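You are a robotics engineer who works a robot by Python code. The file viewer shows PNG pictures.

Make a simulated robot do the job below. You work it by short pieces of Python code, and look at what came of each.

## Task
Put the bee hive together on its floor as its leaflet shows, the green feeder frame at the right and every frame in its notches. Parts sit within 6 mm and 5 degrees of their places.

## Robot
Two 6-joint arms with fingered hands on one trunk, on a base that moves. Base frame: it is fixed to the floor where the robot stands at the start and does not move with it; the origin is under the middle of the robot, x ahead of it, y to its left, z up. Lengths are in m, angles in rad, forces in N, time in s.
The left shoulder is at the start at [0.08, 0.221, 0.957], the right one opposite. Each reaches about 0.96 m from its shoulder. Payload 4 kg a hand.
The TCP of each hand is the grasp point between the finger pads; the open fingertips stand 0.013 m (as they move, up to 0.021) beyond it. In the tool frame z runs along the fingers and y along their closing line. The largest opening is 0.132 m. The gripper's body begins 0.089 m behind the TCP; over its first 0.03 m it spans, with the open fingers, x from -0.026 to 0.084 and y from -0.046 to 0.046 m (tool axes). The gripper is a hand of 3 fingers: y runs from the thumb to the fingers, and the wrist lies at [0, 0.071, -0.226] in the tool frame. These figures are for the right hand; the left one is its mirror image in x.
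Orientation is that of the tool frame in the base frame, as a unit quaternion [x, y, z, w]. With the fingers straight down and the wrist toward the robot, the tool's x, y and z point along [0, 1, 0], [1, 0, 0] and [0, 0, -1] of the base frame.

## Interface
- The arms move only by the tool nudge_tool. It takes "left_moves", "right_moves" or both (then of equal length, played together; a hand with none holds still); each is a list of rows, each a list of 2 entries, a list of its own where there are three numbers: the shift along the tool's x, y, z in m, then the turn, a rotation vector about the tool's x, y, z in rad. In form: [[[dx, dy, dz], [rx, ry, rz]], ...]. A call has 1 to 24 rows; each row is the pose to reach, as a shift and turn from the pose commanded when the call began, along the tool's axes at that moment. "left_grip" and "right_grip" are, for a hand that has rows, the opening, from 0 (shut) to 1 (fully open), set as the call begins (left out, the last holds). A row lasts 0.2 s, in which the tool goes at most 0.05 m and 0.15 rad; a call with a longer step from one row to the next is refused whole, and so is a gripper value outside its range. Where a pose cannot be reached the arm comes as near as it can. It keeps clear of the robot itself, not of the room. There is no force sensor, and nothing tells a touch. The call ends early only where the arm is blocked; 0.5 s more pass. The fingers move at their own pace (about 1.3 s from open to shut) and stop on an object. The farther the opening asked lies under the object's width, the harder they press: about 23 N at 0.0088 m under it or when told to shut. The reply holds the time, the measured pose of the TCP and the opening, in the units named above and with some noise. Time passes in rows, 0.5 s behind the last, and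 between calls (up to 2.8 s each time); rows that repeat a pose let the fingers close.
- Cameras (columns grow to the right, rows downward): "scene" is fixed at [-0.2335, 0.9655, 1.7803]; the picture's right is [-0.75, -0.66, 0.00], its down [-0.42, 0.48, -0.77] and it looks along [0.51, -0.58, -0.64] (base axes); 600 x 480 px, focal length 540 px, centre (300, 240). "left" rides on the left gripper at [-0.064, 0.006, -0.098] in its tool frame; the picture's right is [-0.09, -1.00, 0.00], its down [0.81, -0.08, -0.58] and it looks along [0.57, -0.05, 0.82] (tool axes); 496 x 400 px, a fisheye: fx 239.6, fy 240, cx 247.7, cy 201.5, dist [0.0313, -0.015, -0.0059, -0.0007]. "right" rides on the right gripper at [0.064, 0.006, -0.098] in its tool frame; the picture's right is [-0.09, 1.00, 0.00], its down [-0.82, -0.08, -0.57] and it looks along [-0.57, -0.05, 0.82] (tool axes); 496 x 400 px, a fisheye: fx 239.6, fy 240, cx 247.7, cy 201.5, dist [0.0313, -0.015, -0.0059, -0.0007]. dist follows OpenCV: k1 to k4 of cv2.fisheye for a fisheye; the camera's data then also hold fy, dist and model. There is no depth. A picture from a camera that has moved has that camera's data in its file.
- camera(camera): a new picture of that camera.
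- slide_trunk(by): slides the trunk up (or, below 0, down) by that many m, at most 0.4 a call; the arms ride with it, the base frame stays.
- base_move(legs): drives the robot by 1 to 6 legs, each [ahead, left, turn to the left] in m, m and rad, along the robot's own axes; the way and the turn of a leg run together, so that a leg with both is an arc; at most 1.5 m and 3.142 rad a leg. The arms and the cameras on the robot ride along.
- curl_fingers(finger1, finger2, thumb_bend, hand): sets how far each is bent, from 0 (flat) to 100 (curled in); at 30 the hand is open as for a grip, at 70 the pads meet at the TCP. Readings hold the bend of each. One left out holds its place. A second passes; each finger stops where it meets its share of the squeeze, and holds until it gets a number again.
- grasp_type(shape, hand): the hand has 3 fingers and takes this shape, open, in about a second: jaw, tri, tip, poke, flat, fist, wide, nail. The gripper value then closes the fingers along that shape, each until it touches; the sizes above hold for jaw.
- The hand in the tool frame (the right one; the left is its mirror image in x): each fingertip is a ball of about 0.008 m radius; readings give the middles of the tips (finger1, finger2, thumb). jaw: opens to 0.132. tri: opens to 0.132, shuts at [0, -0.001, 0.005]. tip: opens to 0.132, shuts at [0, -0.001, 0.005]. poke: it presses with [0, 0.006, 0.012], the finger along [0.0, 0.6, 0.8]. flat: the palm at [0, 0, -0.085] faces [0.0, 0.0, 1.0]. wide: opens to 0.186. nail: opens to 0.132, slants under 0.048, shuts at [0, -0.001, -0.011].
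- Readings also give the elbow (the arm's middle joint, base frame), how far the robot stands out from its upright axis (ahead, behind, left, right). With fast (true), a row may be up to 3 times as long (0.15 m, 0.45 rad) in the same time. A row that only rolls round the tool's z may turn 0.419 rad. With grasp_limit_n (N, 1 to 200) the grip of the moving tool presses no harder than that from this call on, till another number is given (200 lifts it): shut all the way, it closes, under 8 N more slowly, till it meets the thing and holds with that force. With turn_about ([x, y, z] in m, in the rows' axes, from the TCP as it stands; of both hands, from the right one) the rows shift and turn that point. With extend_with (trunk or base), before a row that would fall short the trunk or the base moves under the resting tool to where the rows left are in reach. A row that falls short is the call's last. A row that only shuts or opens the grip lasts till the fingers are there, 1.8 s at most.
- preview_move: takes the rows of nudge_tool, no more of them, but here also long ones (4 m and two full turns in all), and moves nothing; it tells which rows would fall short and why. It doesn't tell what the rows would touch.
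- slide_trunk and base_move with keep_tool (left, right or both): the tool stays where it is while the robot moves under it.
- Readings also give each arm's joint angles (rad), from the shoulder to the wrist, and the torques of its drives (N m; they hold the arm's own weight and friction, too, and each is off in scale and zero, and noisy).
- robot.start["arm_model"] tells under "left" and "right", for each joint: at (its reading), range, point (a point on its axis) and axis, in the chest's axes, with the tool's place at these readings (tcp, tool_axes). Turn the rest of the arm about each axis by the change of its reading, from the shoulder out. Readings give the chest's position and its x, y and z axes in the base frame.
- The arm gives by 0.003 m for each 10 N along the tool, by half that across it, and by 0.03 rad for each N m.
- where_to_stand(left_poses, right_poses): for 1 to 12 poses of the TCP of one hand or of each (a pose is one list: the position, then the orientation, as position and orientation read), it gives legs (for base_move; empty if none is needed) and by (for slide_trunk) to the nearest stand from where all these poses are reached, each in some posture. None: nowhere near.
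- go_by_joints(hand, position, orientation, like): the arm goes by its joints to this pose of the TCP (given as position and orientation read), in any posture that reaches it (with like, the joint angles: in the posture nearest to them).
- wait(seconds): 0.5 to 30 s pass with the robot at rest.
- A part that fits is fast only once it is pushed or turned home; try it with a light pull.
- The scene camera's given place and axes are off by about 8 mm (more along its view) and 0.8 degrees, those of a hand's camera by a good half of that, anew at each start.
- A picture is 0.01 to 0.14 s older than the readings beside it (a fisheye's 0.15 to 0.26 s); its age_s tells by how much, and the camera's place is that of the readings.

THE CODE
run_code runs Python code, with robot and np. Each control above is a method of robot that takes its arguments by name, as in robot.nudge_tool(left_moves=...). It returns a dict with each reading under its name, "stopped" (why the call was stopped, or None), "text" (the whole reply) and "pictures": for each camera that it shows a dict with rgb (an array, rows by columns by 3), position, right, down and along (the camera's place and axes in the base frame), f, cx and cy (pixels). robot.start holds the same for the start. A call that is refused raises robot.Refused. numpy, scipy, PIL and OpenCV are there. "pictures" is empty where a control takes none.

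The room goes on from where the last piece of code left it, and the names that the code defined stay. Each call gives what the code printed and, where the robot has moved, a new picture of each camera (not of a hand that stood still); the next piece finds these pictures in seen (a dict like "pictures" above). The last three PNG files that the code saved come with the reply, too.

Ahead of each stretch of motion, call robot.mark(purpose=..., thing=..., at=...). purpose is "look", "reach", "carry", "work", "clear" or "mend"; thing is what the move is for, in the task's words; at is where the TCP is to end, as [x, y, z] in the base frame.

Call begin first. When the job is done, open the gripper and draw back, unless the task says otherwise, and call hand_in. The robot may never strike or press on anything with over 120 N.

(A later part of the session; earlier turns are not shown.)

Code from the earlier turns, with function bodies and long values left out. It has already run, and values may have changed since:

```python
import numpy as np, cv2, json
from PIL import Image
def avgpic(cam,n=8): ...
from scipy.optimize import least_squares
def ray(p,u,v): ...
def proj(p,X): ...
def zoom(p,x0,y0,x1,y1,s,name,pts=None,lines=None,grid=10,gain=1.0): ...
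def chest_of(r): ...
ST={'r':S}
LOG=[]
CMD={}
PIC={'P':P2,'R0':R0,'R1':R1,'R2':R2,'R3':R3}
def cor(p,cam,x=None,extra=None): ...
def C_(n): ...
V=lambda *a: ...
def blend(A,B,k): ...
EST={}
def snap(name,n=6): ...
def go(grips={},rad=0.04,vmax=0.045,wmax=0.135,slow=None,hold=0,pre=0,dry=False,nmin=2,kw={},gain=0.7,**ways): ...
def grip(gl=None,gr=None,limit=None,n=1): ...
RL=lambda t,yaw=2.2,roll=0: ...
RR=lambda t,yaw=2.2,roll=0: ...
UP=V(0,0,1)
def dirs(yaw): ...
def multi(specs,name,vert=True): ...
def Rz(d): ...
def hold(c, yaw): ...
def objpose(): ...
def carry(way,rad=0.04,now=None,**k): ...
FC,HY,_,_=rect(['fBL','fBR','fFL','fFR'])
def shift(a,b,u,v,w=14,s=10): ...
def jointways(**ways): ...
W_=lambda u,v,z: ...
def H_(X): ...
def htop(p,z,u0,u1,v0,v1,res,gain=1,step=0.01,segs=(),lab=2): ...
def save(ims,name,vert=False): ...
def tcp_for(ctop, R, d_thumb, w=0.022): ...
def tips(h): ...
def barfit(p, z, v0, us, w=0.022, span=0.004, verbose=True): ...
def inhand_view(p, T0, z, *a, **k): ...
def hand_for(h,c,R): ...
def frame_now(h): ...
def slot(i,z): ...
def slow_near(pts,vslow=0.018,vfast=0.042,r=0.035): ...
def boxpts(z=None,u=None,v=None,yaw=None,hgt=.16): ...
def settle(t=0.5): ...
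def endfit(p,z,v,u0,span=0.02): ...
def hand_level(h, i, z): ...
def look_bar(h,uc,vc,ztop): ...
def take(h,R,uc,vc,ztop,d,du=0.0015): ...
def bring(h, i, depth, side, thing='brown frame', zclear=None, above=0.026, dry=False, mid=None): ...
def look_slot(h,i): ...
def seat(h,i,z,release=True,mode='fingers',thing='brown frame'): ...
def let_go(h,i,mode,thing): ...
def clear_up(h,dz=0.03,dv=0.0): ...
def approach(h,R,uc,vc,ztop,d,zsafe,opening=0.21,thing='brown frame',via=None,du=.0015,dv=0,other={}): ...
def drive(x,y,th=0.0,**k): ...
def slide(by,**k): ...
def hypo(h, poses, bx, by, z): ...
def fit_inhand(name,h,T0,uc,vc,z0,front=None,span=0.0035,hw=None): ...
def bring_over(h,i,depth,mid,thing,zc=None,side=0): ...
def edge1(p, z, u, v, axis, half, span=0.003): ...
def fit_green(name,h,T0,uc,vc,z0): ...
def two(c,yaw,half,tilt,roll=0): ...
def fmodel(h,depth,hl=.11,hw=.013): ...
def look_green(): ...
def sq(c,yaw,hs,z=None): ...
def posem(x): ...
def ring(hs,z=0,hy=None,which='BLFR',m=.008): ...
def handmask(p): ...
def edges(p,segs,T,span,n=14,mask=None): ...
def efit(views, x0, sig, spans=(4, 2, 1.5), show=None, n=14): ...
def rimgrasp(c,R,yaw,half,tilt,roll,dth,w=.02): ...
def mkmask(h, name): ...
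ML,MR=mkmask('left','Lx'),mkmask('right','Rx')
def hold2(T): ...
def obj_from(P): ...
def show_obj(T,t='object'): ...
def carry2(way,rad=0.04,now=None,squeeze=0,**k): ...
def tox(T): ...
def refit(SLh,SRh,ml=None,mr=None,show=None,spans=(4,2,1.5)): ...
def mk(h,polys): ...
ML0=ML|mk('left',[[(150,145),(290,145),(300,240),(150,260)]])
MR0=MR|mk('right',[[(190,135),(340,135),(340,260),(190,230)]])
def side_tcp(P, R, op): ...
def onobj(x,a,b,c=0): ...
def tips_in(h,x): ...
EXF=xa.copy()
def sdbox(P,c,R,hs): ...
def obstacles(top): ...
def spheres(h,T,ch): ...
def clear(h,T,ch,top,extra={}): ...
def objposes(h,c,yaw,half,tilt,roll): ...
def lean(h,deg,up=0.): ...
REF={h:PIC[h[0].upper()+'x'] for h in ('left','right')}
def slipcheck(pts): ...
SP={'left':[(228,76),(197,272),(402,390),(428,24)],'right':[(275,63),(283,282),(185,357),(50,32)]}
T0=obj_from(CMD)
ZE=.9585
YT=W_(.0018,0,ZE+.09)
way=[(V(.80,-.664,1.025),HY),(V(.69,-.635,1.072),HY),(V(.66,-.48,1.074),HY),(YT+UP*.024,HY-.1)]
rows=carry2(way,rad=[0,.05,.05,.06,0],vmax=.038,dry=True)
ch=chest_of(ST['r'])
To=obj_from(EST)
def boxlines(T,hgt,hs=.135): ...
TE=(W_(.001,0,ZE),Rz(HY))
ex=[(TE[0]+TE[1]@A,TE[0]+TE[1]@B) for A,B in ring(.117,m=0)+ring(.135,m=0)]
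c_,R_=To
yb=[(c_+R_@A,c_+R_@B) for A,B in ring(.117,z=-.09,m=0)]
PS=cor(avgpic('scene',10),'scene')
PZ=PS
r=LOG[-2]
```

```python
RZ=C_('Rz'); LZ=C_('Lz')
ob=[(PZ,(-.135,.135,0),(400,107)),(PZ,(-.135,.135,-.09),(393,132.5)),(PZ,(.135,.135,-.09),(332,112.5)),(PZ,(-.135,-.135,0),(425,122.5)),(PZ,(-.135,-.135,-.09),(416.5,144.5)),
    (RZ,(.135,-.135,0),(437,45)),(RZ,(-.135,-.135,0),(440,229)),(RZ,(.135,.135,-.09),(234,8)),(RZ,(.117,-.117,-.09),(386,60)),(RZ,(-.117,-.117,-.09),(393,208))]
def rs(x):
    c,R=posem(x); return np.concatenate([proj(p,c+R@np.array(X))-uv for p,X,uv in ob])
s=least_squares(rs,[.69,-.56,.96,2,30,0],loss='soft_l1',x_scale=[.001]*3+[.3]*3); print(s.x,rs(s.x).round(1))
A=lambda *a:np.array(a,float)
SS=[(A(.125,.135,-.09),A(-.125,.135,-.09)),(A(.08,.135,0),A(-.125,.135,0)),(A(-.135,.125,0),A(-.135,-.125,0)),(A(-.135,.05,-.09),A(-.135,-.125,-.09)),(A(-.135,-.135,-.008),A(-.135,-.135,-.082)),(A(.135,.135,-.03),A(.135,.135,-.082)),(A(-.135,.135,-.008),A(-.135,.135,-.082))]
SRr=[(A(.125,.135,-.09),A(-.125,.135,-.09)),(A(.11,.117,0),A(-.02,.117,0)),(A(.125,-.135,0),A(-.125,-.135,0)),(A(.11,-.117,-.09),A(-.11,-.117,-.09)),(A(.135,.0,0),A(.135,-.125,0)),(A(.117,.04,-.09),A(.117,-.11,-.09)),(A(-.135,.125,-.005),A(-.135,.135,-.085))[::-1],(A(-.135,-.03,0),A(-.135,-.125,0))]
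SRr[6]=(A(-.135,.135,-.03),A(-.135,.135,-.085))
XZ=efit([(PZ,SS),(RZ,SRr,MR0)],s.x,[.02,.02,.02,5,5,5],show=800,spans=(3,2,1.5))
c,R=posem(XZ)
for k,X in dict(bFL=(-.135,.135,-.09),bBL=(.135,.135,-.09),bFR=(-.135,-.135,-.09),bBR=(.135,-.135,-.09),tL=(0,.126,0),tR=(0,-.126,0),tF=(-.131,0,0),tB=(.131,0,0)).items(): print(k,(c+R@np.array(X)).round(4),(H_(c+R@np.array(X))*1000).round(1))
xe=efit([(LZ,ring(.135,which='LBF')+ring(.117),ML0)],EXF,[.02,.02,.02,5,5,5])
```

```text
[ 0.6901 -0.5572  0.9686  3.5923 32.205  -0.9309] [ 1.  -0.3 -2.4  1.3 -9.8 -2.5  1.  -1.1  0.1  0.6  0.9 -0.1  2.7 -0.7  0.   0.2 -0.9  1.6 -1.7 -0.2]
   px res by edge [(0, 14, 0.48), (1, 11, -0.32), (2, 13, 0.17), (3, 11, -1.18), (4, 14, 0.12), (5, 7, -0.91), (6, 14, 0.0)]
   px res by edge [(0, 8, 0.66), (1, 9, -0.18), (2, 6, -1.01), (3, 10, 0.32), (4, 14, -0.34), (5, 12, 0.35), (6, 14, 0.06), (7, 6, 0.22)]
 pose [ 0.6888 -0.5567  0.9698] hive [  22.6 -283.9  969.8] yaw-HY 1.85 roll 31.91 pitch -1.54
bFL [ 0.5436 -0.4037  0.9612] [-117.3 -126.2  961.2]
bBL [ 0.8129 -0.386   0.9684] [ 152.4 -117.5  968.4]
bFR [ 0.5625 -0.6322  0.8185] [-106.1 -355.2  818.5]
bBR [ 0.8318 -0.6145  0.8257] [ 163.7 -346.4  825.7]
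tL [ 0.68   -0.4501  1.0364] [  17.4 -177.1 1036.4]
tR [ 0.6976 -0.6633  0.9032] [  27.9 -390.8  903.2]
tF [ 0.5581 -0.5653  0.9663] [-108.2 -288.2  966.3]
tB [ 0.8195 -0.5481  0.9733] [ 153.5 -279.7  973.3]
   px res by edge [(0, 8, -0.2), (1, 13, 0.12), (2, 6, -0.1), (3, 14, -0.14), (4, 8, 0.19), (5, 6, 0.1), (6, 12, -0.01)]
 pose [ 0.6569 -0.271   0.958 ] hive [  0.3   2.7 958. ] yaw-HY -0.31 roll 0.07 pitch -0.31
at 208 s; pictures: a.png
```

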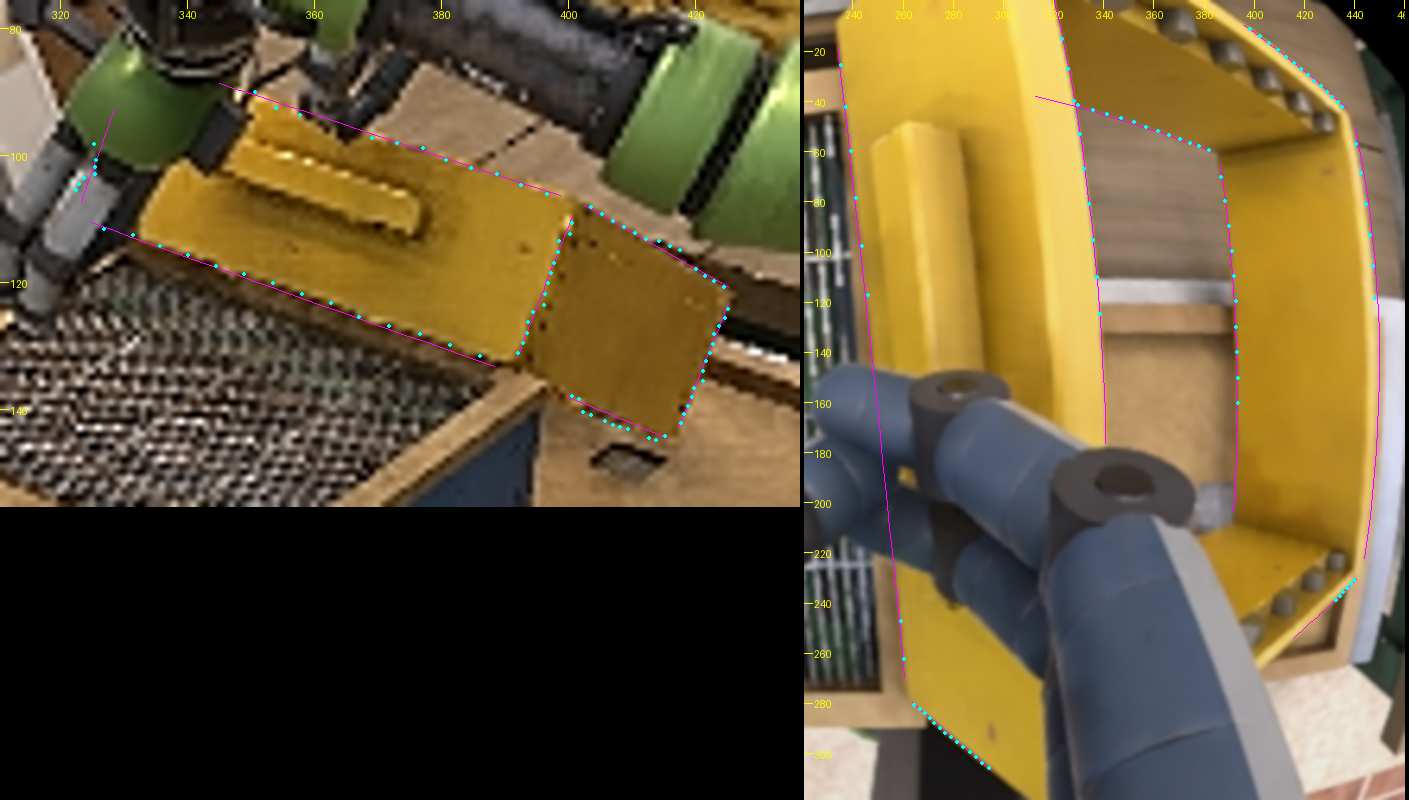

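```python
c,R=posem(XZ)
def onplane(p,u,v,T,ax,val):
    o,d=ray(p,u,v); o=T[1].T@(o-T[0]); d=T[1].T@d; return ((o+d*(val-o[ax])/d[ax])*1000).round(1)
T=posem(XZ)
print('wall top outer',onplane(RZ,315,100,T,1,.135),onplane(RZ,315,100,T,2,0))
print('cleat root top',onplane(RZ,287,100,T,1,.135),onplane(RZ,282.5,51,T,1,.135))
for w in (.014,.016,.018): print(w,'outer top edge',onplane(RZ,267,100,T,1,.135+w),onplane(RZ,261,49,T,1,.135+w),'outer bottom edge',onplane(RZ,251.5,100,T,1,.135+w),onplane(RZ,247.5,58,T,1,.135+w))
CL=lambda d,w,s=1:(c+R@V(-.065,s*(.135+w),-d),c+R@V(.065,s*(.135+w),-d))
multi([(RZ,220,20,340,160,6,dict(lines=[CL(.024,0),CL(.024,.016),CL(.04,.016)])),(PZ,335,85,395,125,12,dict(lines=[CL(.024,0),CL(.024,.016),CL(.04,.016)]))],'a.png',False)
# the pile and the hive before and after
B4=[r_ for r_ in LOG if r_.get('pictures')]
print(len(B4))
CRS=ring(.135,which='RF')+ring(.117,which='RF')+ring(.135,which='L')
CR=efit([(PZ,ring(.135,which='F')+[(A(0,-.135,0),A(-.125,-.135,0)),(A(0,-.117,0),A(-.11,-.117,0)),(A(-.125,.135,0),A(-.03,.135,0))]),(RZ,[(A(.135,.08,0),A(.135,-.0,0)),(A(.117,.08,0),A(.117,0,0)),(A(-.135,-.02,0),A(-.135,-.125,0)),(A(-.117,-.03,0),A(-.117,-.11,0)),(A(.12,-.135,0),A(-.12,-.135,0))],MR0)],[.5825,-.6205,.82,2,0,0],[.02,.02,.004,5,.5,.5],spans=(6,3,1.5))
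Tc=posem(CR); Lc_=[(Tc[0]+Tc[1]@a,Tc[0]+Tc[1]@b) for a,b in ring(.135,m=0)]; Te=posem(EXF); Le_=[(Te[0]+Te[1]@a,Te[0]+Te[1]@b) for a,b in ring(.135,m=0)]
zoom(PZ,265,100,480,240,6,'b.png',lines=Lc_+Le_)
```

```text
wall top outer [ 27.5 135.   -0.6] [ 27.4 135.6   0. ]
cleat root top [ 31.5 135.  -27.1] [ 65.7 135.  -25.6]
0.014 outer top edge [ 31.9 149.  -29.6] [ 67.  149.  -29.7] outer bottom edge [ 35.5 149.  -49.8] [ 67.  149.  -48.8]
0.016 outer top edge [ 31.4 151.  -26.5] [ 65.7 151.  -26.6] outer bottom edge [ 34.9 151.  -46.3] [ 65.7 151.  -45.3]
0.018 outer top edge [ 30.8 153.  -23.4] [ 64.3 153.  -23.5] outer bottom edge [ 34.3 153.  -42.7] [ 64.3 153.  -41.7]
0
   px res by edge [(0, 14, -0.1), (1, 14, 1.1), (2, 14, -0.05), (3, 14, 0.0)]
   px res by edge [(0, 14, 0.05), (1, 14, -0.01), (4, 14, -0.06)]
 pose [ 0.5835 -0.6216  0.8166] hive [ -84.7 -345.3  816.6] yaw-HY 0.39 roll -0.22 pitch -0.02
at 208 s; pictures: a.png, b.png
```

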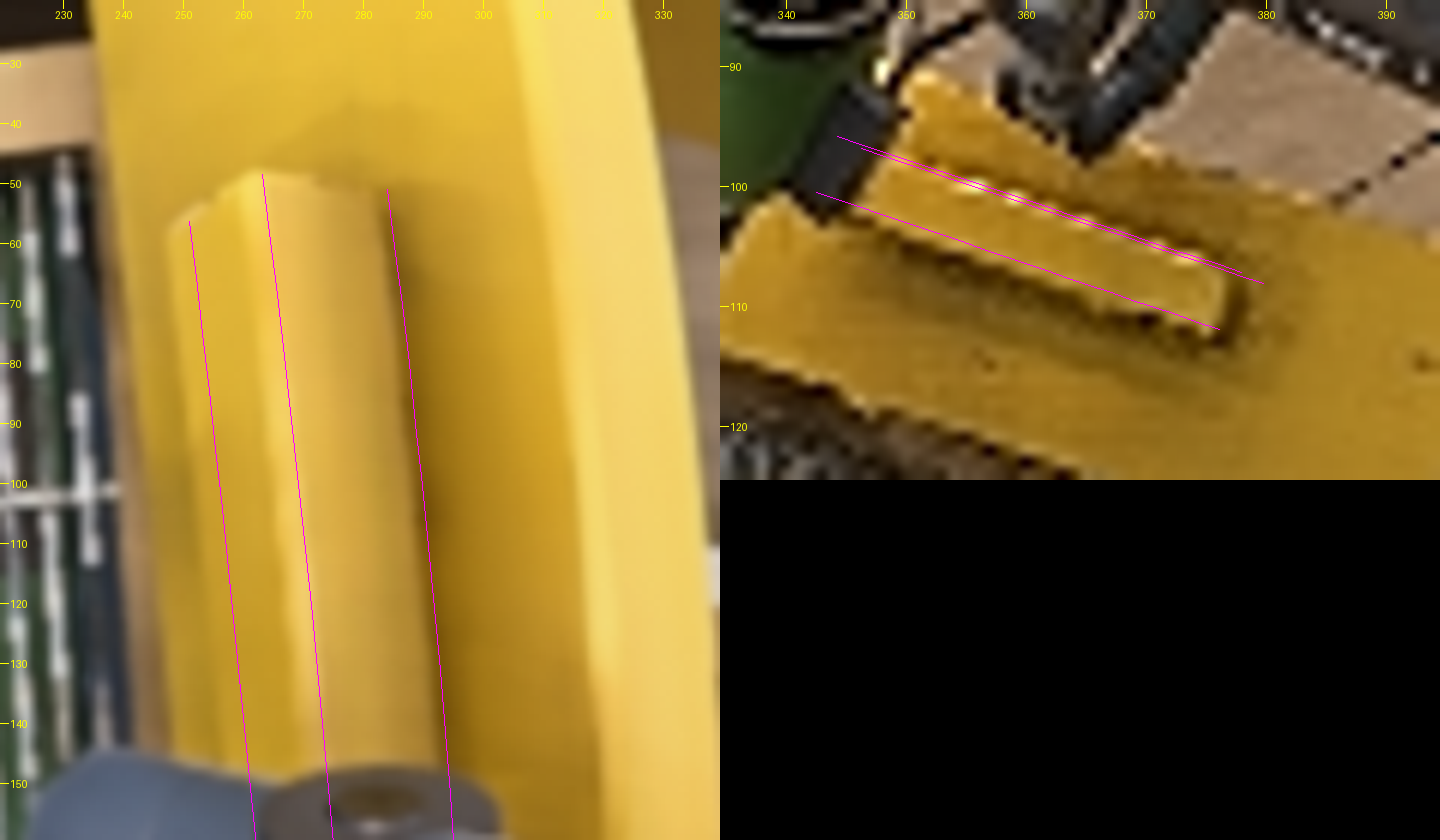

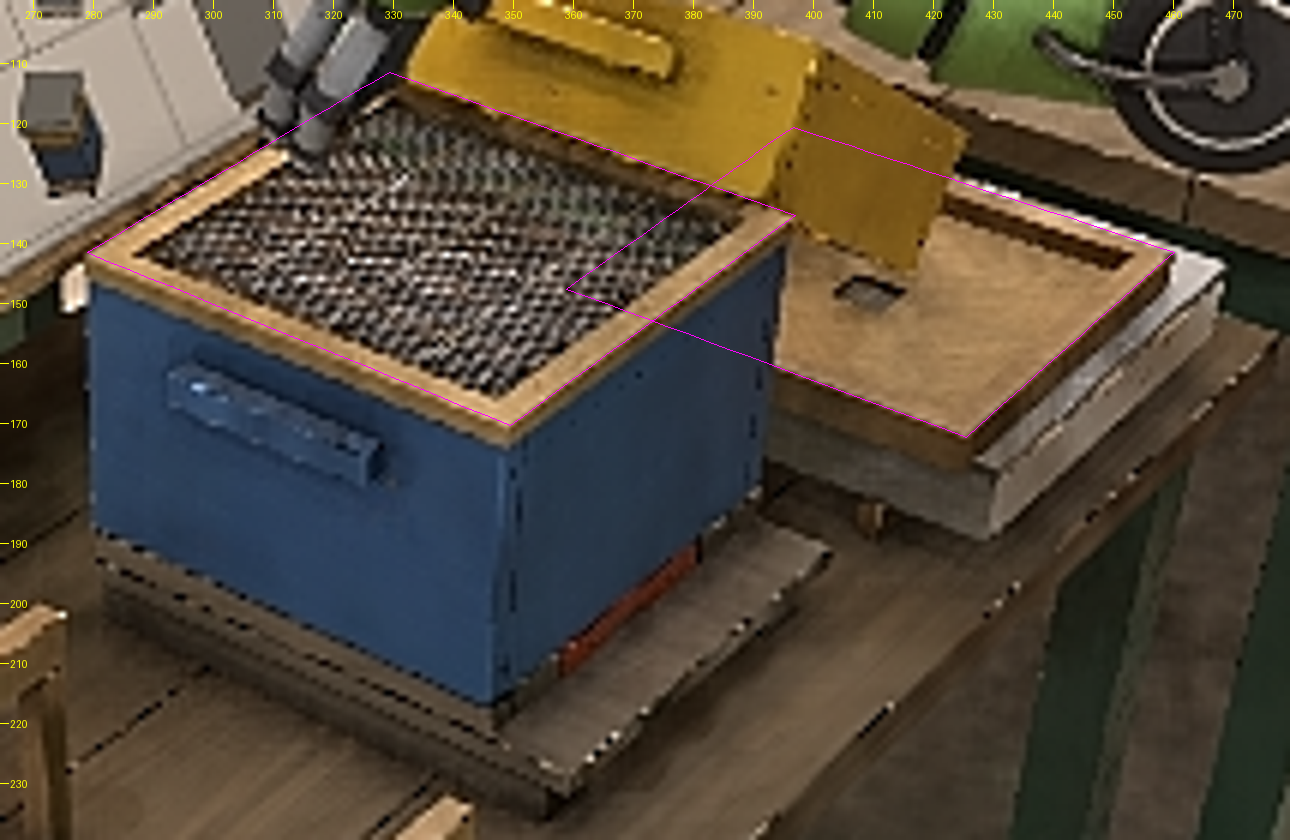

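```python
TZ=posem(XZ); ch=chest_of(ST['r'])
def relgrasp(h,tilt,roll,D,yc=.1335):
    s=1 if h=='left' else -1; R=(RL if h=='left' else RR)(tilt,0,roll)
    # middle of the pinch at (0, yc, -D) of the box
    return V(0,s*yc,-D)-R@V(0,0,.0045),R
def mul(T,G): return T[0]+T[1]@G[0],T[1]@G[1]
ST_=[(TZ[0]+TZ[1]@V(0,0,.075),TZ[1]),TZ,blend(TZ,(V(.675,-.535,1.072),Rz(HY)),.5),(V(.675,-.535,1.072),Rz(HY)),(V(.66,-.40,1.072),Rz(HY)),(YT+UP*.022,Rz(HY)),(YT,Rz(HY))]
for h in ('left','right'):
    out=[]
    for tilt in (10,14,18,22,26):
        for roll in (-15,-10,-5,0,5,10):
            ms=[];cl=[]
            for T in ST_:
                d=clear(h,mul(T,relgrasp(h,tilt,roll,.05)),ch,.958)
                ms.append(-9 if d is None else min(d['m'],d['q4']-.3)); cl.append(-9 if d is None else min(d['hive'],d['leaflet'],d['shelf']))
            out.append((round(min(ms),2),round(min(cl),3),tilt,roll,int(np.argmin(ms)),np.round(ms,2).tolist()))
    print(h); [print('  ',o) for o in sorted(out)[::-1][:14]]
```

```text
left
   (0.43, 0.099, 26, -15, 0, [0.43, 0.61, 0.72, 0.58, 0.45, 0.49, 0.54])
   (0.41, 0.1, 26, -10, 5, [0.46, 0.64, 0.69, 0.56, 0.46, 0.41, 0.46])
   (0.38, 0.102, 22, -15, 0, [0.38, 0.56, 0.65, 0.59, 0.47, 0.42, 0.47])
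   (0.35, 0.103, 22, -10, 5, [0.41, 0.59, 0.68, 0.57, 0.47, 0.35, 0.4])
   (0.34, 0.105, 18, -15, 0, [0.34, 0.51, 0.58, 0.61, 0.49, 0.35, 0.4])
   (0.33, 0.1, 26, -5, 5, [0.49, 0.68, 0.65, 0.55, 0.47, 0.33, 0.38])
   (0.29, 0.106, 18, -10, 5, [0.36, 0.54, 0.61, 0.59, 0.49, 0.29, 0.34])
   (0.28, 0.107, 14, -15, 5, [0.29, 0.46, 0.52, 0.58, 0.46, 0.28, 0.34])
   (0.28, 0.104, 22, -5, 5, [0.44, 0.62, 0.67, 0.56, 0.48, 0.28, 0.33])
   (0.25, 0.101, 26, 0, 5, [0.52, 0.71, 0.62, 0.55, 0.49, 0.25, 0.29])
   (0.23, 0.108, 14, -10, 5, [0.32, 0.49, 0.55, 0.61, 0.44, 0.23, 0.28])
   (0.22, 0.107, 18, -5, 5, [0.39, 0.56, 0.64, 0.58, 0.48, 0.22, 0.27])
   (0.21, 0.108, 10, -15, 5, [0.25, 0.42, 0.46, 0.51, 0.38, 0.21, 0.27])
   (0.21, 0.105, 22, 0, 5, [0.47, 0.65, 0.64, 0.56, 0.5, 0.21, 0.25])
right
   (0.23, 0.103, 26, 5, 0, [0.23, 0.36, 0.42, 0.42, 0.47, 0.25, 0.27])
   (0.21, 0.111, 14, 0, 0, [0.21, 0.37, 0.37, 0.31, 0.36, 0.21, 0.22])
   (0.2, 0.106, 22, 5, 0, [0.2, 0.35, 0.39, 0.36, 0.46, 0.27, 0.29])
   (0.18, 0.113, 10, 0, 0, [0.18, 0.35, 0.33, 0.25, 0.37, 0.25, 0.26])
   (0.18, 0.109, 18, 5, 0, [0.18, 0.33, 0.35, 0.31, 0.46, 0.3, 0.32])
   (0.18, 0.109, 18, 0, 5, [0.24, 0.4, 0.41, 0.36, 0.35, 0.18, 0.19])
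   (0.16, 0.103, 26, 10, 0, [0.16, 0.25, 0.34, 0.35, 0.57, 0.4, 0.42])
   (0.15, 0.113, 10, -5, 5, [0.23, 0.4, 0.38, 0.28, 0.27, 0.15, 0.15])
   (0.15, 0.111, 14, 5, 0, [0.15, 0.32, 0.31, 0.27, 0.47, 0.33, 0.34])
   (0.14, 0.106, 22, 10, 0, [0.14, 0.27, 0.31, 0.3, 0.58, 0.41, 0.43])
   (0.14, 0.106, 22, 0, 5, [0.27, 0.43, 0.46, 0.42, 0.34, 0.14, 0.16])
   (0.13, 0.113, 10, 5, 0, [0.13, 0.3, 0.28, 0.22, 0.48, 0.35, 0.37])
   (0.12, 0.109, 18, 10, 0, [0.12, 0.22, 0.29, 0.26, 0.58, 0.43, 0.45])
   (0.11, 0.111, 14, -5, 5, [0.26, 0.44, 0.43, 0.35, 0.25, 0.11, 0.11])
at 208 s; pictures: none, as the robot has not moved
```

```python
GL,GRr=relgrasp('left',14,-6,.0535),relgrasp('right',14,0,.051)
def upz(G,d): return G[0]+V(0,0,d),G[1]
hl,hr=mul(TZ,upz(GL,.078)),mul(TZ,upz(GRr,.075)); cl,cr=CMD['left'],CMD['right']
wl=[(V(.66,-.25,1.105),blend(cl,hl,.3)[1]),(V(.672,-.40,1.11),blend(cl,hl,.8)[1]),mul(TZ,upz(GL,.115)),hl]
wr=[(V(.668,-.45,1.10),blend(cr,hr,.2)[1]),(V(.685,-.60,1.035),blend(cr,hr,.7)[1]),mul(TZ,upz(GRr,.11)),hr]
kw_=dict(left=wl,right=wr,rad=[0,.04,.05,.025,0],grips={'left':.45,'right':.45},slow=slow_near([hl[0],hr[0]],.016,.04,.03))
rows=go(**kw_,dry=True)
def tipgap(T,op,Tb):
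    P=np.array([T[0]+T[1]@V(a,b,.005) for a,b in [(.012,op*.066+.008),(-.012,op*.066+.008),(0,-op*.066-.008)]])
    return round(float(sdbox(P,Tb[0]-Tb[1][:,2]*.045,Tb[1],V(.135,.151,.045)).min()-.008),3)
for T,Tr in zip(rows['left'],rows['right']): print(T[0].round(3),Tr[0].round(3),tipgap(T,.45,TZ),tipgap(Tr,.45,TZ))
```

```text
check left min margin 0.25 at 8/13 lowest elbow [ 0.314  -0.2485  1.2006]
 check right min margin 0.16 at 10/13 lowest elbow [ 0.3069 -0.6845  1.2001]
rows 13 every row is in reach
[ 0.654 -0.163  1.067] [ 0.663 -0.413  1.078] 0.193 0.017
[ 0.656 -0.186  1.077] [ 0.666 -0.435  1.088] 0.176 0.036
[ 0.658 -0.213  1.089] [ 0.669 -0.463  1.091] 0.159 0.035
[ 0.659 -0.24   1.098] [ 0.672 -0.489  1.083] 0.142 0.035
[ 0.662 -0.271  1.105] [ 0.676 -0.52   1.07 ] 0.118 0.042
[ 0.665 -0.309  1.107] [ 0.68  -0.556  1.054] 0.087 0.05
[ 0.668 -0.347  1.108] [ 0.684 -0.591  1.037] 0.055 0.056
[ 0.671 -0.385  1.109] [ 0.688 -0.624  1.016] 0.03 0.057
[ 0.674 -0.423  1.106] [ 0.692 -0.655  0.991] 0.03 0.055
[ 0.677 -0.456  1.1  ] [ 0.695 -0.682  0.97 ] 0.041 0.052
[ 0.679 -0.47   1.085] [ 0.697 -0.695  0.945] 0.035 0.039
[ 0.679 -0.463  1.071] [ 0.697 -0.689  0.93 ] 0.019 0.023
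[ 0.679 -0.459  1.065] [ 0.697 -0.685  0.923] 0.012 0.016
at 208 s; pictures: scene
```

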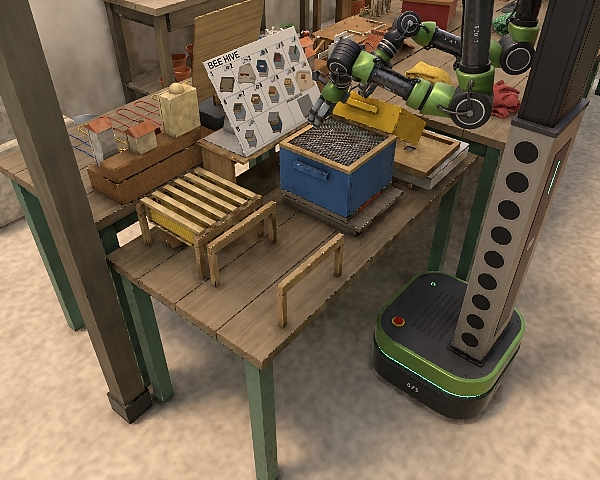

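```python
robot.mark(purpose='mend',thing='yellow super box',at=mul(TZ,GL)[0].tolist())
wl=[(cl[0]+UP*.02,cl[1])]+wl; wr=[(cr[0]+UP*.022,cr[1])]+wr
kw_.update(left=wl,right=wr,rad=[0,.015,.04,.05,.025,0])
go(**kw_); settle(); snap('Ly',8); snap('Ry',8)
ML45=cv2.dilate(ML.astype(np.uint8),np.ones((5,45),np.uint8))>0; MR45=cv2.dilate(MR.astype(np.uint8),np.ones((5,45),np.uint8))>0
for M,(a,b) in ((ML45,(215,272)),(MR45,(215,285))): M[:350,a:b]=False
YA=ring(.135,which='LRB')+ring(.135,hy=.117,which='LR',m=.02)+ring(.127,hy=.117,which='BF')+ring(.135,which='F')
xl=efit([(C_('Ly'),YA,ML45)],XZ,[.02,.02,.02,5,5,5],show=750,spans=(6,3,1.5)); im=np.array(Image.open('a.png'))
xr=efit([(C_('Ry'),YA,MR45)],XZ,[.02,.02,.02,5,5,5],show=750,spans=(6,3,1.5)); save([im,np.array(Image.open('a.png'))],'a.png')
print(tips_in('left',xl),tips_in('right',xr))
```

```text
t 211.6 rows 13 stopped None chest z 1.5794
   left [ 0.6781 -0.4569  1.0666] err mm [-0.6  2.6  2. ] deg [-0.14  0.16  0.04] w 0.0588 q [-0.76  0.16  0.    1.73 -0.13 -1.69  2.23]
   right [ 0.6957 -0.6849  0.9227] err mm [-1.7 -0.1 -0.6] deg [-0.08 -0.13  0.23] w 0.0593 q [ 0.49  0.08  0.    1.2  -1.96  1.8  -2.21]
   px res by edge [(0, 12, 0.1), (1, 4, -0.26), (2, 4, -0.08), (3, 12, -0.02), (4, 5, 0.84), (5, 5, 0.12), (6, 4, -0.11), (7, 5, 0.06)]
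 pose [ 0.6892 -0.5556  0.9685] hive [  23.1 -282.8  968.5] yaw-HY 1.65 roll 32.48 pitch -1.20
   px res by edge [(0, 4, 0.42), (1, 12, 0.02), (2, 1, 0.21), (3, 5, -0.1), (5, 3, -0.04), (6, 3, 0.03), (7, 4, -0.05)]
 pose [ 0.6881 -0.5565  0.9702] hive [  21.9 -283.7  970.2] yaw-HY 1.56 roll 32.49 pitch -1.70
[[8.9, 174.9, 30.9], [-14.8, 173.6, 24.5], [-0.8, 98.6, 22.3]] [[12.1, -171.9, 27.6], [-11.9, -172.1, 21.3], [-1.3, -95.8, 25.0]]
at 212 s; pictures: scene, right, left, a.png
```

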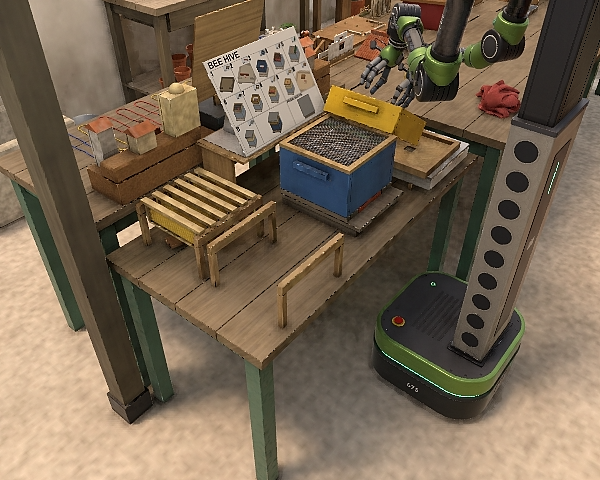

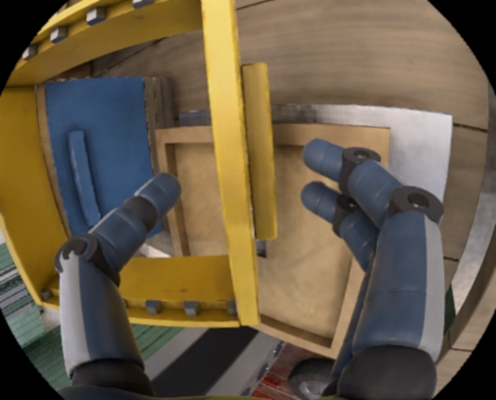

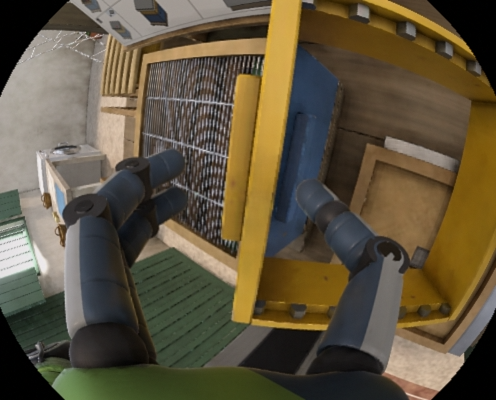

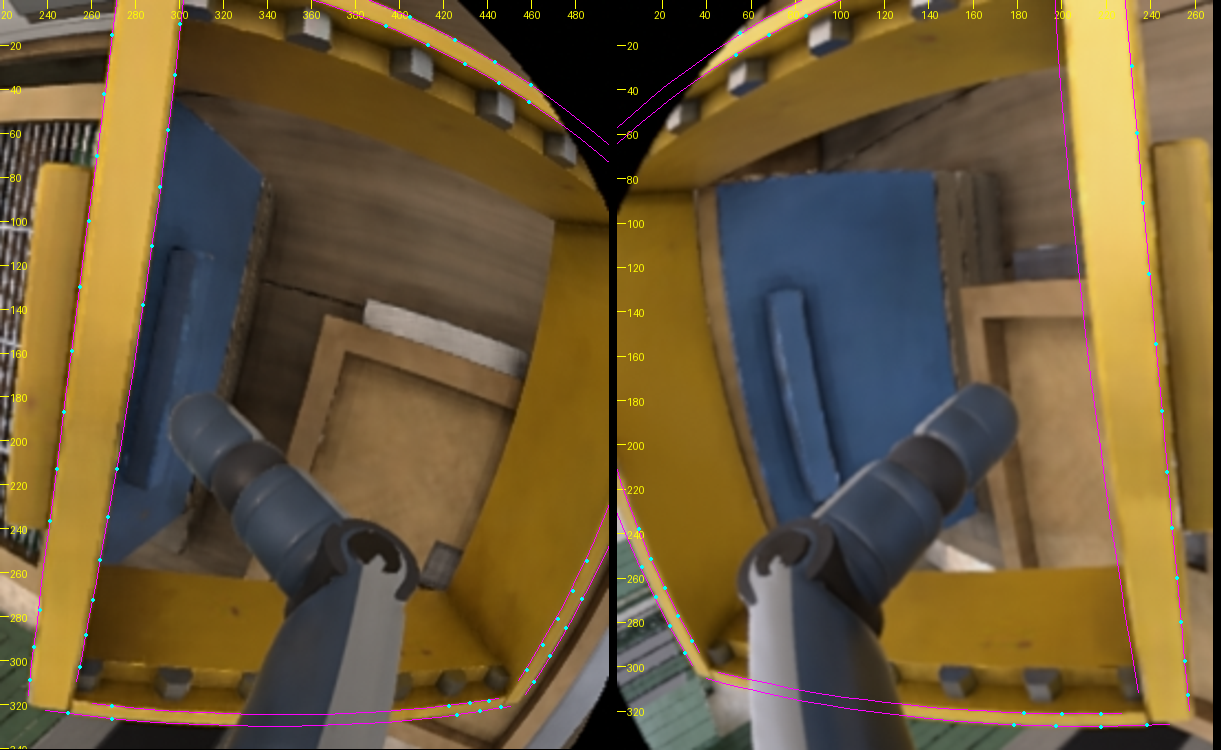

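```python
x0=xl.copy(); x0[:3]=xr[:3]-posem(xr)[1][:,1]*.002
xr=efit([(C_('Ry'),YA,MR45)],x0,[.02,.02,.02,5,5,5],show=750,spans=(4,2,1.5))
print(tips_in('right',xr))
Rb=blend(posem(xl),posem(xr),.4)[1]
def ownwall(x,s): T=posem(x); return T[0]+T[1]@V(0,s*.126,0)-Rb@V(0,s*.126,0),Rb
TL_,TR_=ownwall(xl,1),ownwall(xr,-1); gl,gr=mul(TL_,GL),mul(TR_,GRr)
P=np.array([gr[0]+gr[1]@np.array(t) for t in ST['r']['right_fingertips']]); print('right tips at the grasp',P.round(4)); print(TL_[0],TR_[0])
```

```text
px res by edge [(0, 4, 0.12), (1, 9, 0.36), (2, 1, 0.15), (3, 5, -0.5), (4, 13, -0.07), (5, 3, -0.15), (6, 3, 0.11), (7, 4, 0.01)]
 pose [ 0.6878 -0.5586  0.9692] hive [  21.6 -285.8  969.2] yaw-HY 1.40 roll 32.74 pitch -1.79
[[12.9, -169.5, 28.0], [-11.2, -169.7, 21.7], [-0.6, -93.5, 25.1]]
right tips at the grasp [[ 0.7109 -0.6756  0.8362]
 [ 0.6868 -0.6735  0.8301]
 [ 0.6931 -0.6114  0.8753]]
[ 0.6893 -0.5555  0.9684] [ 0.688  -0.5584  0.969 ]
at 212 s; pictures: a.png
```

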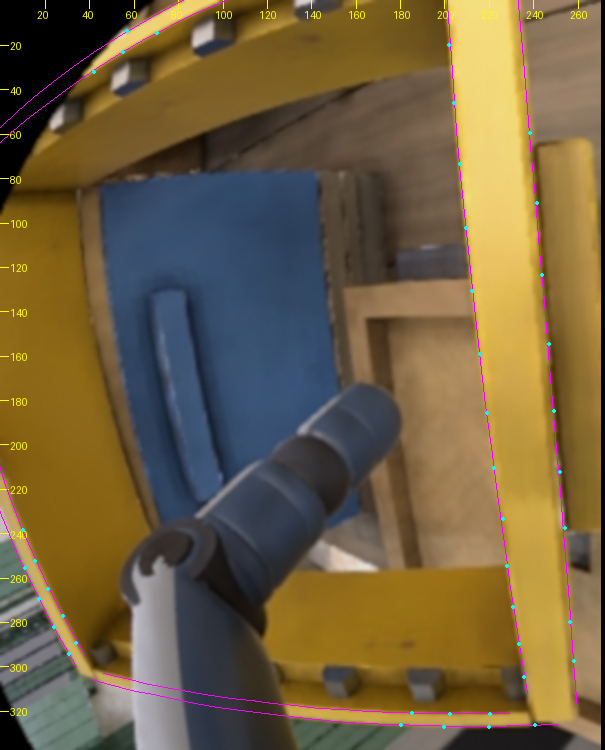

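```python
go(left=[mul(TL_,upz(GL,.055)),gl],right=[mul(TR_,upz(GRr,.055)),gr],rad=[0,.01,0],vmax=.015)
print(tips_in('left',xl),tips_in('right',xr))
snap('Ly'); snap('Ry'); P2=cor(avgpic('scene',6),'scene'); print([shift(PZ,P2,*p,w=7,s=4) for p in [(393,131),(416,143),(376,111)]])
```

```text
t 214.5 rows 6 stopped None chest z 1.5794
   left [ 0.6791 -0.4178  0.9984] err mm [ 0.  -0.5 -0.1] deg [ 0.01  0.18 -0.11] w 0.0588 q [-0.7   0.08  0.    1.62 -0.13 -1.5   2.18]
   right [ 0.696  -0.6452  0.857 ] err mm [ 1.   0.3 -0.7] deg [ 0.12 -0.08 -0.12] w 0.0593 q [ 0.4   0.15  0.    0.88 -1.94  1.63 -2.4 ]
[[11.3, 170.7, -47.1], [-12.4, 169.8, -53.6], [1.1, 94.7, -56.8]] [[13.1, -171.9, -49.2], [-11.0, -171.7, -55.6], [0.4, -95.6, -51.0]]
[(array([-0.,  0.]), 0.98), (array([0., 0.]), 0.95), (array([-0.1,  0. ]), 0.88)]
at 214 s; pictures: scene, right, left
```

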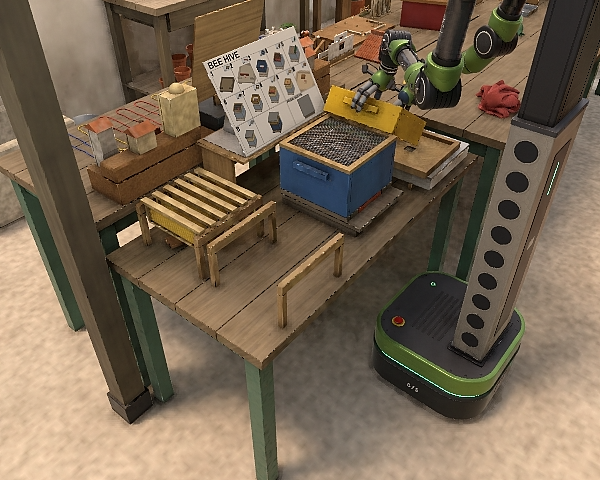

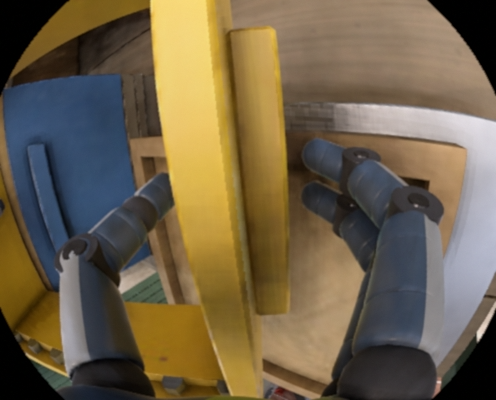

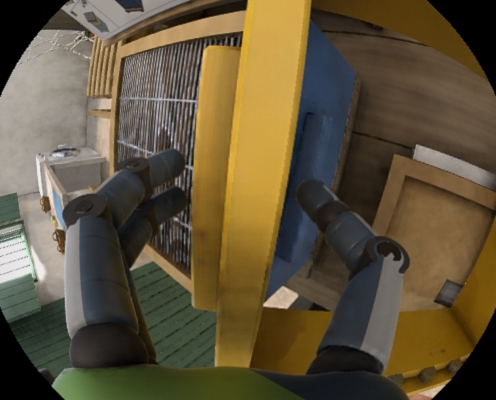

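```python
grip(gl=0,gr=0); print(tips_in('left',xl),tips_in('right',xr))
snap('Ly'); snap('Ry'); P2=cor(avgpic('scene',6),'scene'); print([shift(PZ,P2,*p,w=7,s=4) for p in [(393,131),(416,143),(376,111)]])
zoom(P2,320,60,440,160,9,'a.png')
```

```text
t 216.3 left [ 0.6793 -0.4193  0.9962] w 0.027 [[-0.0115, 0.0231, 0.0054], [0.0115, 0.0166, 0.0034], [-0.0008, -0.0223, 0.0035]] [-0.04, 17.21, -0.17, 9.81, -1.72, -0.85, -0.52]
t 216.3 right [ 0.6959 -0.6432  0.8567] w 0.029 [[0.012, 0.0245, 0.005], [-0.0111, 0.0184, 0.0043], [0.0002, -0.0191, 0.0019]] [0.32, 14.0, -0.4, 6.07, -0.01, 0.01, -0.21]
[[11.1, 153.6, -50.2], [-11.6, 147.0, -54.5], [1.3, 108.3, -55.4]] [[12.4, -156.9, -50.9], [-10.1, -150.7, -55.6], [0.4, -113.3, -50.4]]
[(array([-0.,  0.]), 0.9), (array([-0. ,  0.1]), 0.89), (array([0. , 0.1]), 0.7)]
at 216 s; pictures: scene, right, left, a.png
```

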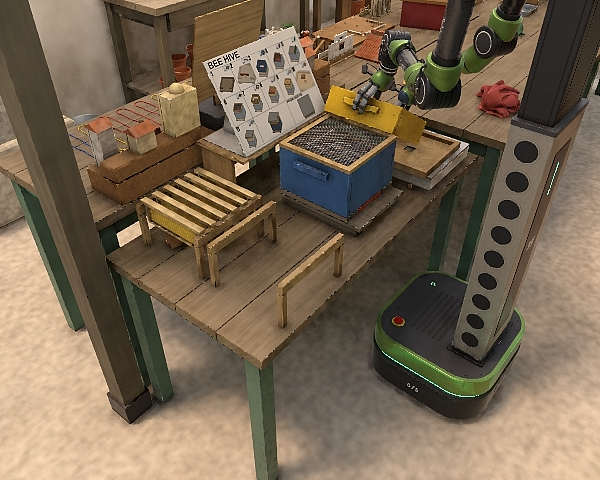

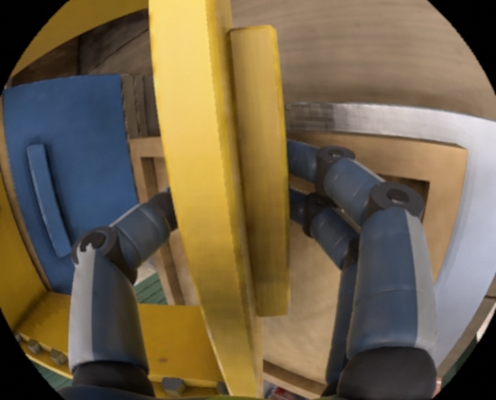

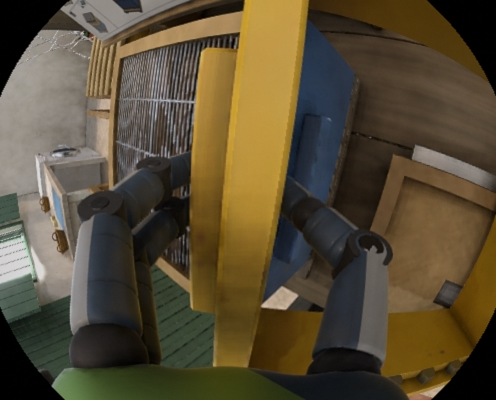

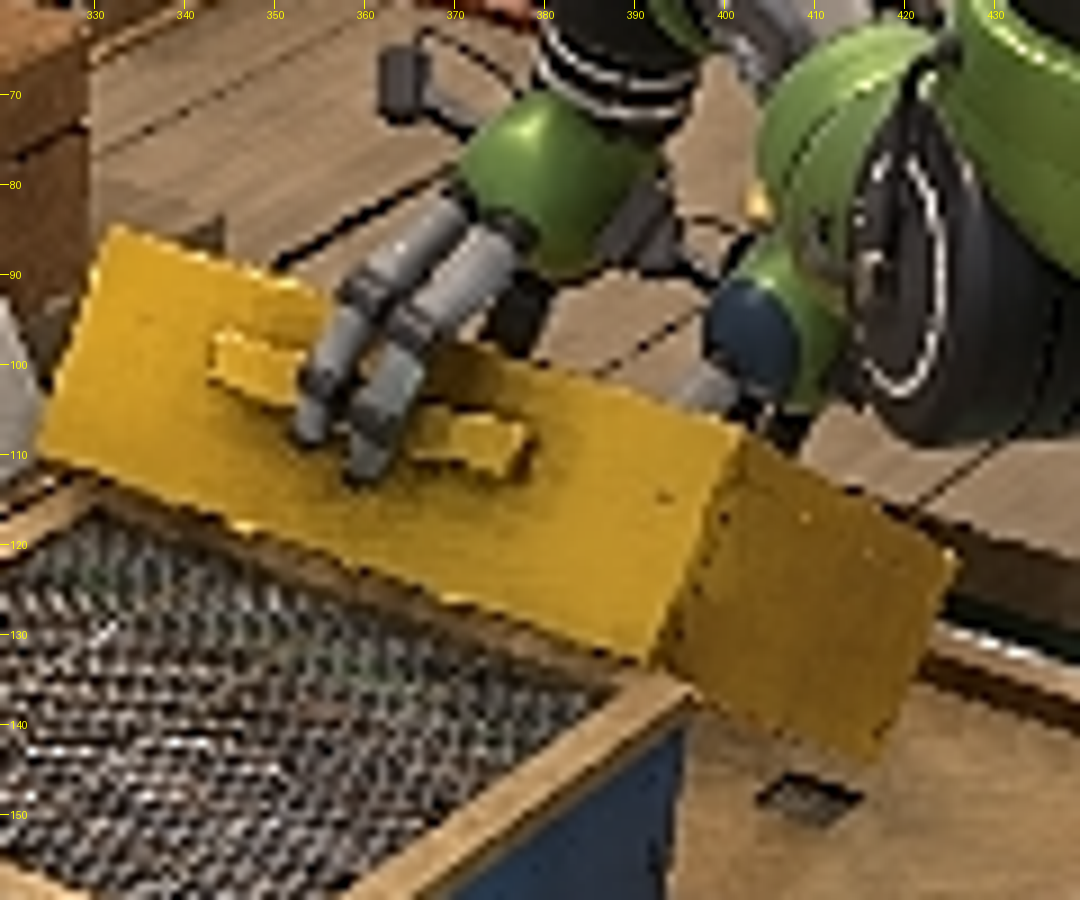

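```python
Tb=blend(TL_,TR_,.5); hold2(Tb); REF={'left':PIC['Ly'],'right':PIC['Ry']}
SP={'left':[(207,48),(197,308),(300,310),(236,52)],'right':[(273,28),(286,313),(172,385),(232,32)]}
T0=obj_from(CMD); show_obj(T0)
robot.mark(purpose='carry',thing='yellow super box',at=mul((YT,Rz(HY)),GL)[0].tolist())
way=[(T0[0]+UP*.018,T0[1]),(V(.675,-.535,1.078),HY)]
carry2(way,rad=[0,.012,0],slow=slow_near([CMD['left'][0],CMD['right'][0]],.008,.02,.02),wmax=.07,gain=.3); settle(); slipcheck(SP); To=obj_from(EST)
PS=cor(avgpic('scene',6),'scene'); zoom(PS,300,50,450,170,7,'a.png',lines=boxlines(To,.09))
```

```text
object [ 0.6884 -0.557   0.9701] hive [  22.2 -284.2  970.1] yaw-HY 1.46 roll 32.47 pitch -1.43
t 219.4 rows 12 stopped None chest z 1.5764
   left [ 0.6698 -0.4051  1.0273] err mm [-0.5 -3.2  0.4] deg [-0.99 -0.23 -0.13] w 0.0271 q [-0.36 -0.14  0.    1.96  0.48 -1.38  1.9 ]
   right [ 0.6786 -0.6677  1.0279] err mm [-0.2  2.6 -2.4] deg [ 0.9  0.3 -0. ] w 0.027 q [ 0.19 -0.15  0.    1.96 -2.38  1.71 -1.72]
   object [ 0.6747 -0.5358  1.077 ] hive [   9.3 -262.6 1077. ] yaw-HY 0.09 roll 0.58 pitch 0.04
left [(array([-7.6, -0.6]), 0.5), (array([-5.2,  6.4]), 0.82), (array([10, 10]), 0.4), (array([ 0.8, -1.4]), 0.87)] [[-0.0121, 0.0217, 0.0044], [0.0122, 0.0165, 0.0043], [0.0, -0.0197, 0.0018]]
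right [(array([ 6.1, -1.9]), 0.96), (array([-10. ,  -7.2]), 0.73), (array([-1.5,  1. ]), 0.55), (array([ 4.9, -2.4]), 0.82)] [[0.0122, 0.0233, 0.0047], [-0.0118, 0.0165, 0.0038], [0.0005, -0.0196, 0.0026]]
at 220 s; pictures: scene, right, left, a.png
```

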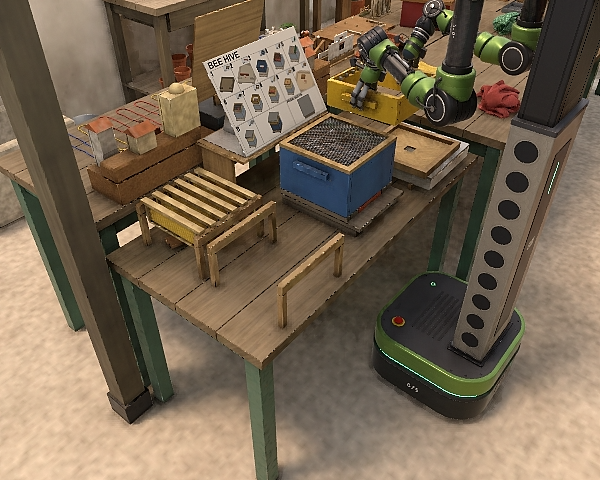

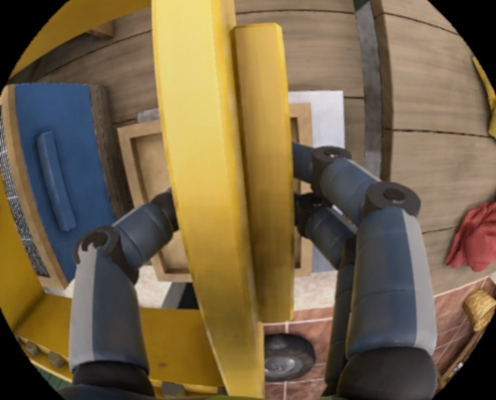

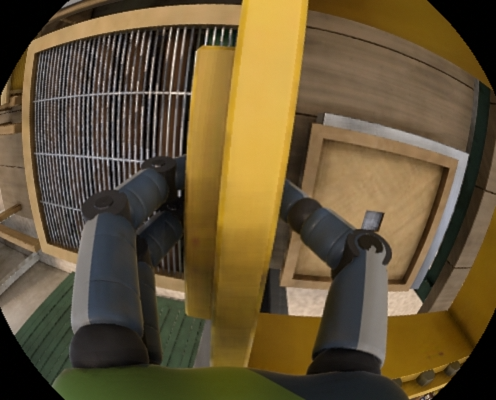

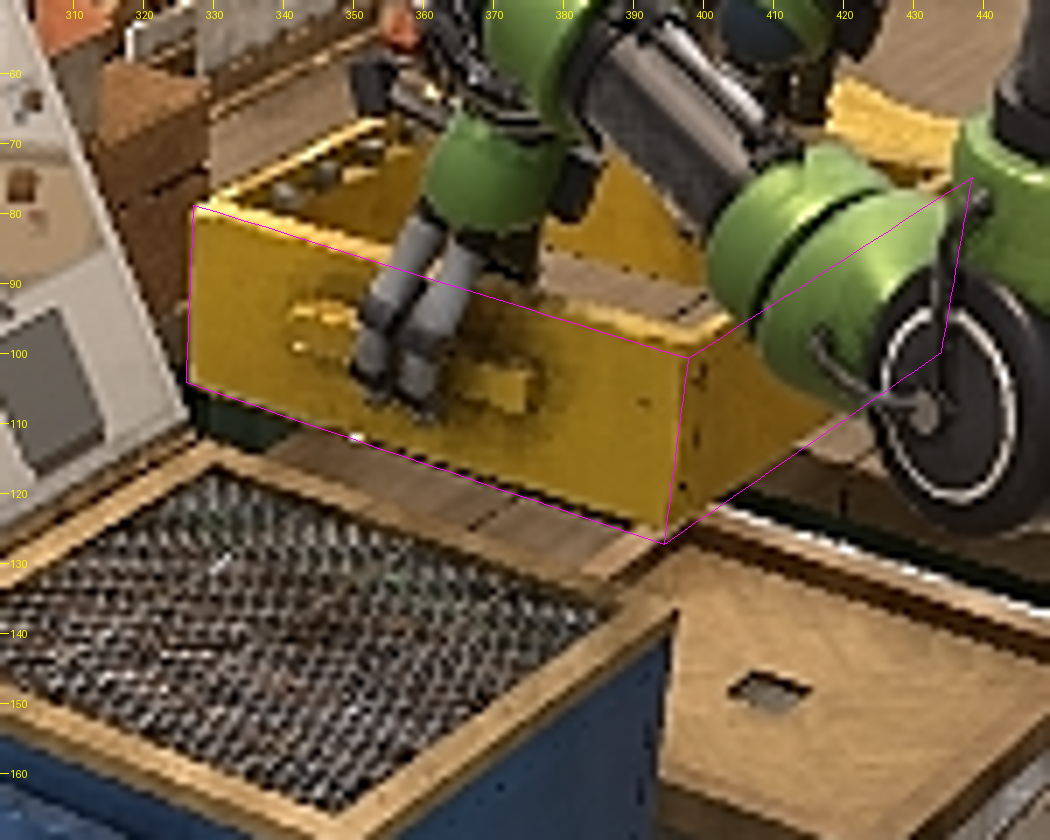

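```python
REF={h:PIC[h[0].upper()+'x'] for h in ('left','right')}
SP={'left':[(200,50),(192,315),(300,312),(236,52)],'right':[(277,26),(290,318),(172,390),(235,29)]}
T0=obj_from(CMD)
carry2([(YT+UP*.024,HY)],vmax=.026,gain=0); settle(); slipcheck(SP); To=obj_from(EST)
PS=cor(avgpic('scene',10),'scene')
SSc=[(A(.125,.135,-.09),A(-.125,.135,-.09)),(A(.125,.135,0),A(.04,.135,0)),(A(-.135,.125,-.09),A(-.135,-.125,-.09)),(A(.135,.135,-.008),A(.135,.135,-.082)),(A(-.135,.135,-.008),A(-.135,.135,-.082)),(A(-.135,-.135,-.04),A(-.135,-.135,-.082))]
zoom(PS,265,70,415,220,7,'a.png',lines=boxlines(To,.09)+boxlines(TE,.012)[:2])
ex=[(TE[0]+TE[1]@a,TE[0]+TE[1]@b) for a,b in ring(.117,m=0)]; c_,R_=To; yb=[(c_+R_@a,c_+R_@b) for a,b in ring(.117,z=-.09,m=0)+ring(.135,m=0,which='LR')+ring(.117,m=0,which='LR')]
multi([(C_('Lx'),150,0,496,400,2.2,dict(lines=ex+yb,grid=40)),(C_('Rx'),0,0,346,400,2.2,dict(lines=ex+yb,grid=40))],'b.png',False)
```

```text
t 222.7 rows 12 stopped None chest z 1.5771
   left [ 0.6544 -0.1422  1.0219] err mm [0.7 0.3 0.5] deg [-0.39  0.13  0.01] w 0.0273 q [ 0.47 -0.14  0.    1.95  0.68 -1.83  1.23]
   right [ 0.6628 -0.4065  1.0197] err mm [ 0.6  0.5 -5.1] deg [0.24 0.09 0.02] w 0.0266 q [-0.58 -0.04  0.    1.83 -2.64  1.24 -1.13]
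   object [ 0.6592 -0.2743  1.0702] hive [   2.5   -0.7 1070.2] yaw-HY -0.02 roll 1.21 pitch 0.11
left [(array([ 1.3, -0.1]), 0.81), (array([2.1, 0.7]), 0.78), (array([ 10, -10]), 0.34), (array([3.1, 0.1]), 0.97)] [[-0.0125, 0.0209, 0.0048], [0.0119, 0.0141, 0.0029], [0.0003, -0.0201, 0.0035]]
right [(array([-1.1, -0.4]), 0.98), (array([-10. ,  -3.5]), 0.58), (array([0.1, 0. ]), 0.71), (array([-1.7, -0.3]), 0.92)] [[0.0119, 0.0215, 0.0053], [-0.0118, 0.0165, 0.0038], [-0.0004, -0.0213, 0.0029]]
at 223 s; pictures: scene, right, left, a.png, b.png
```

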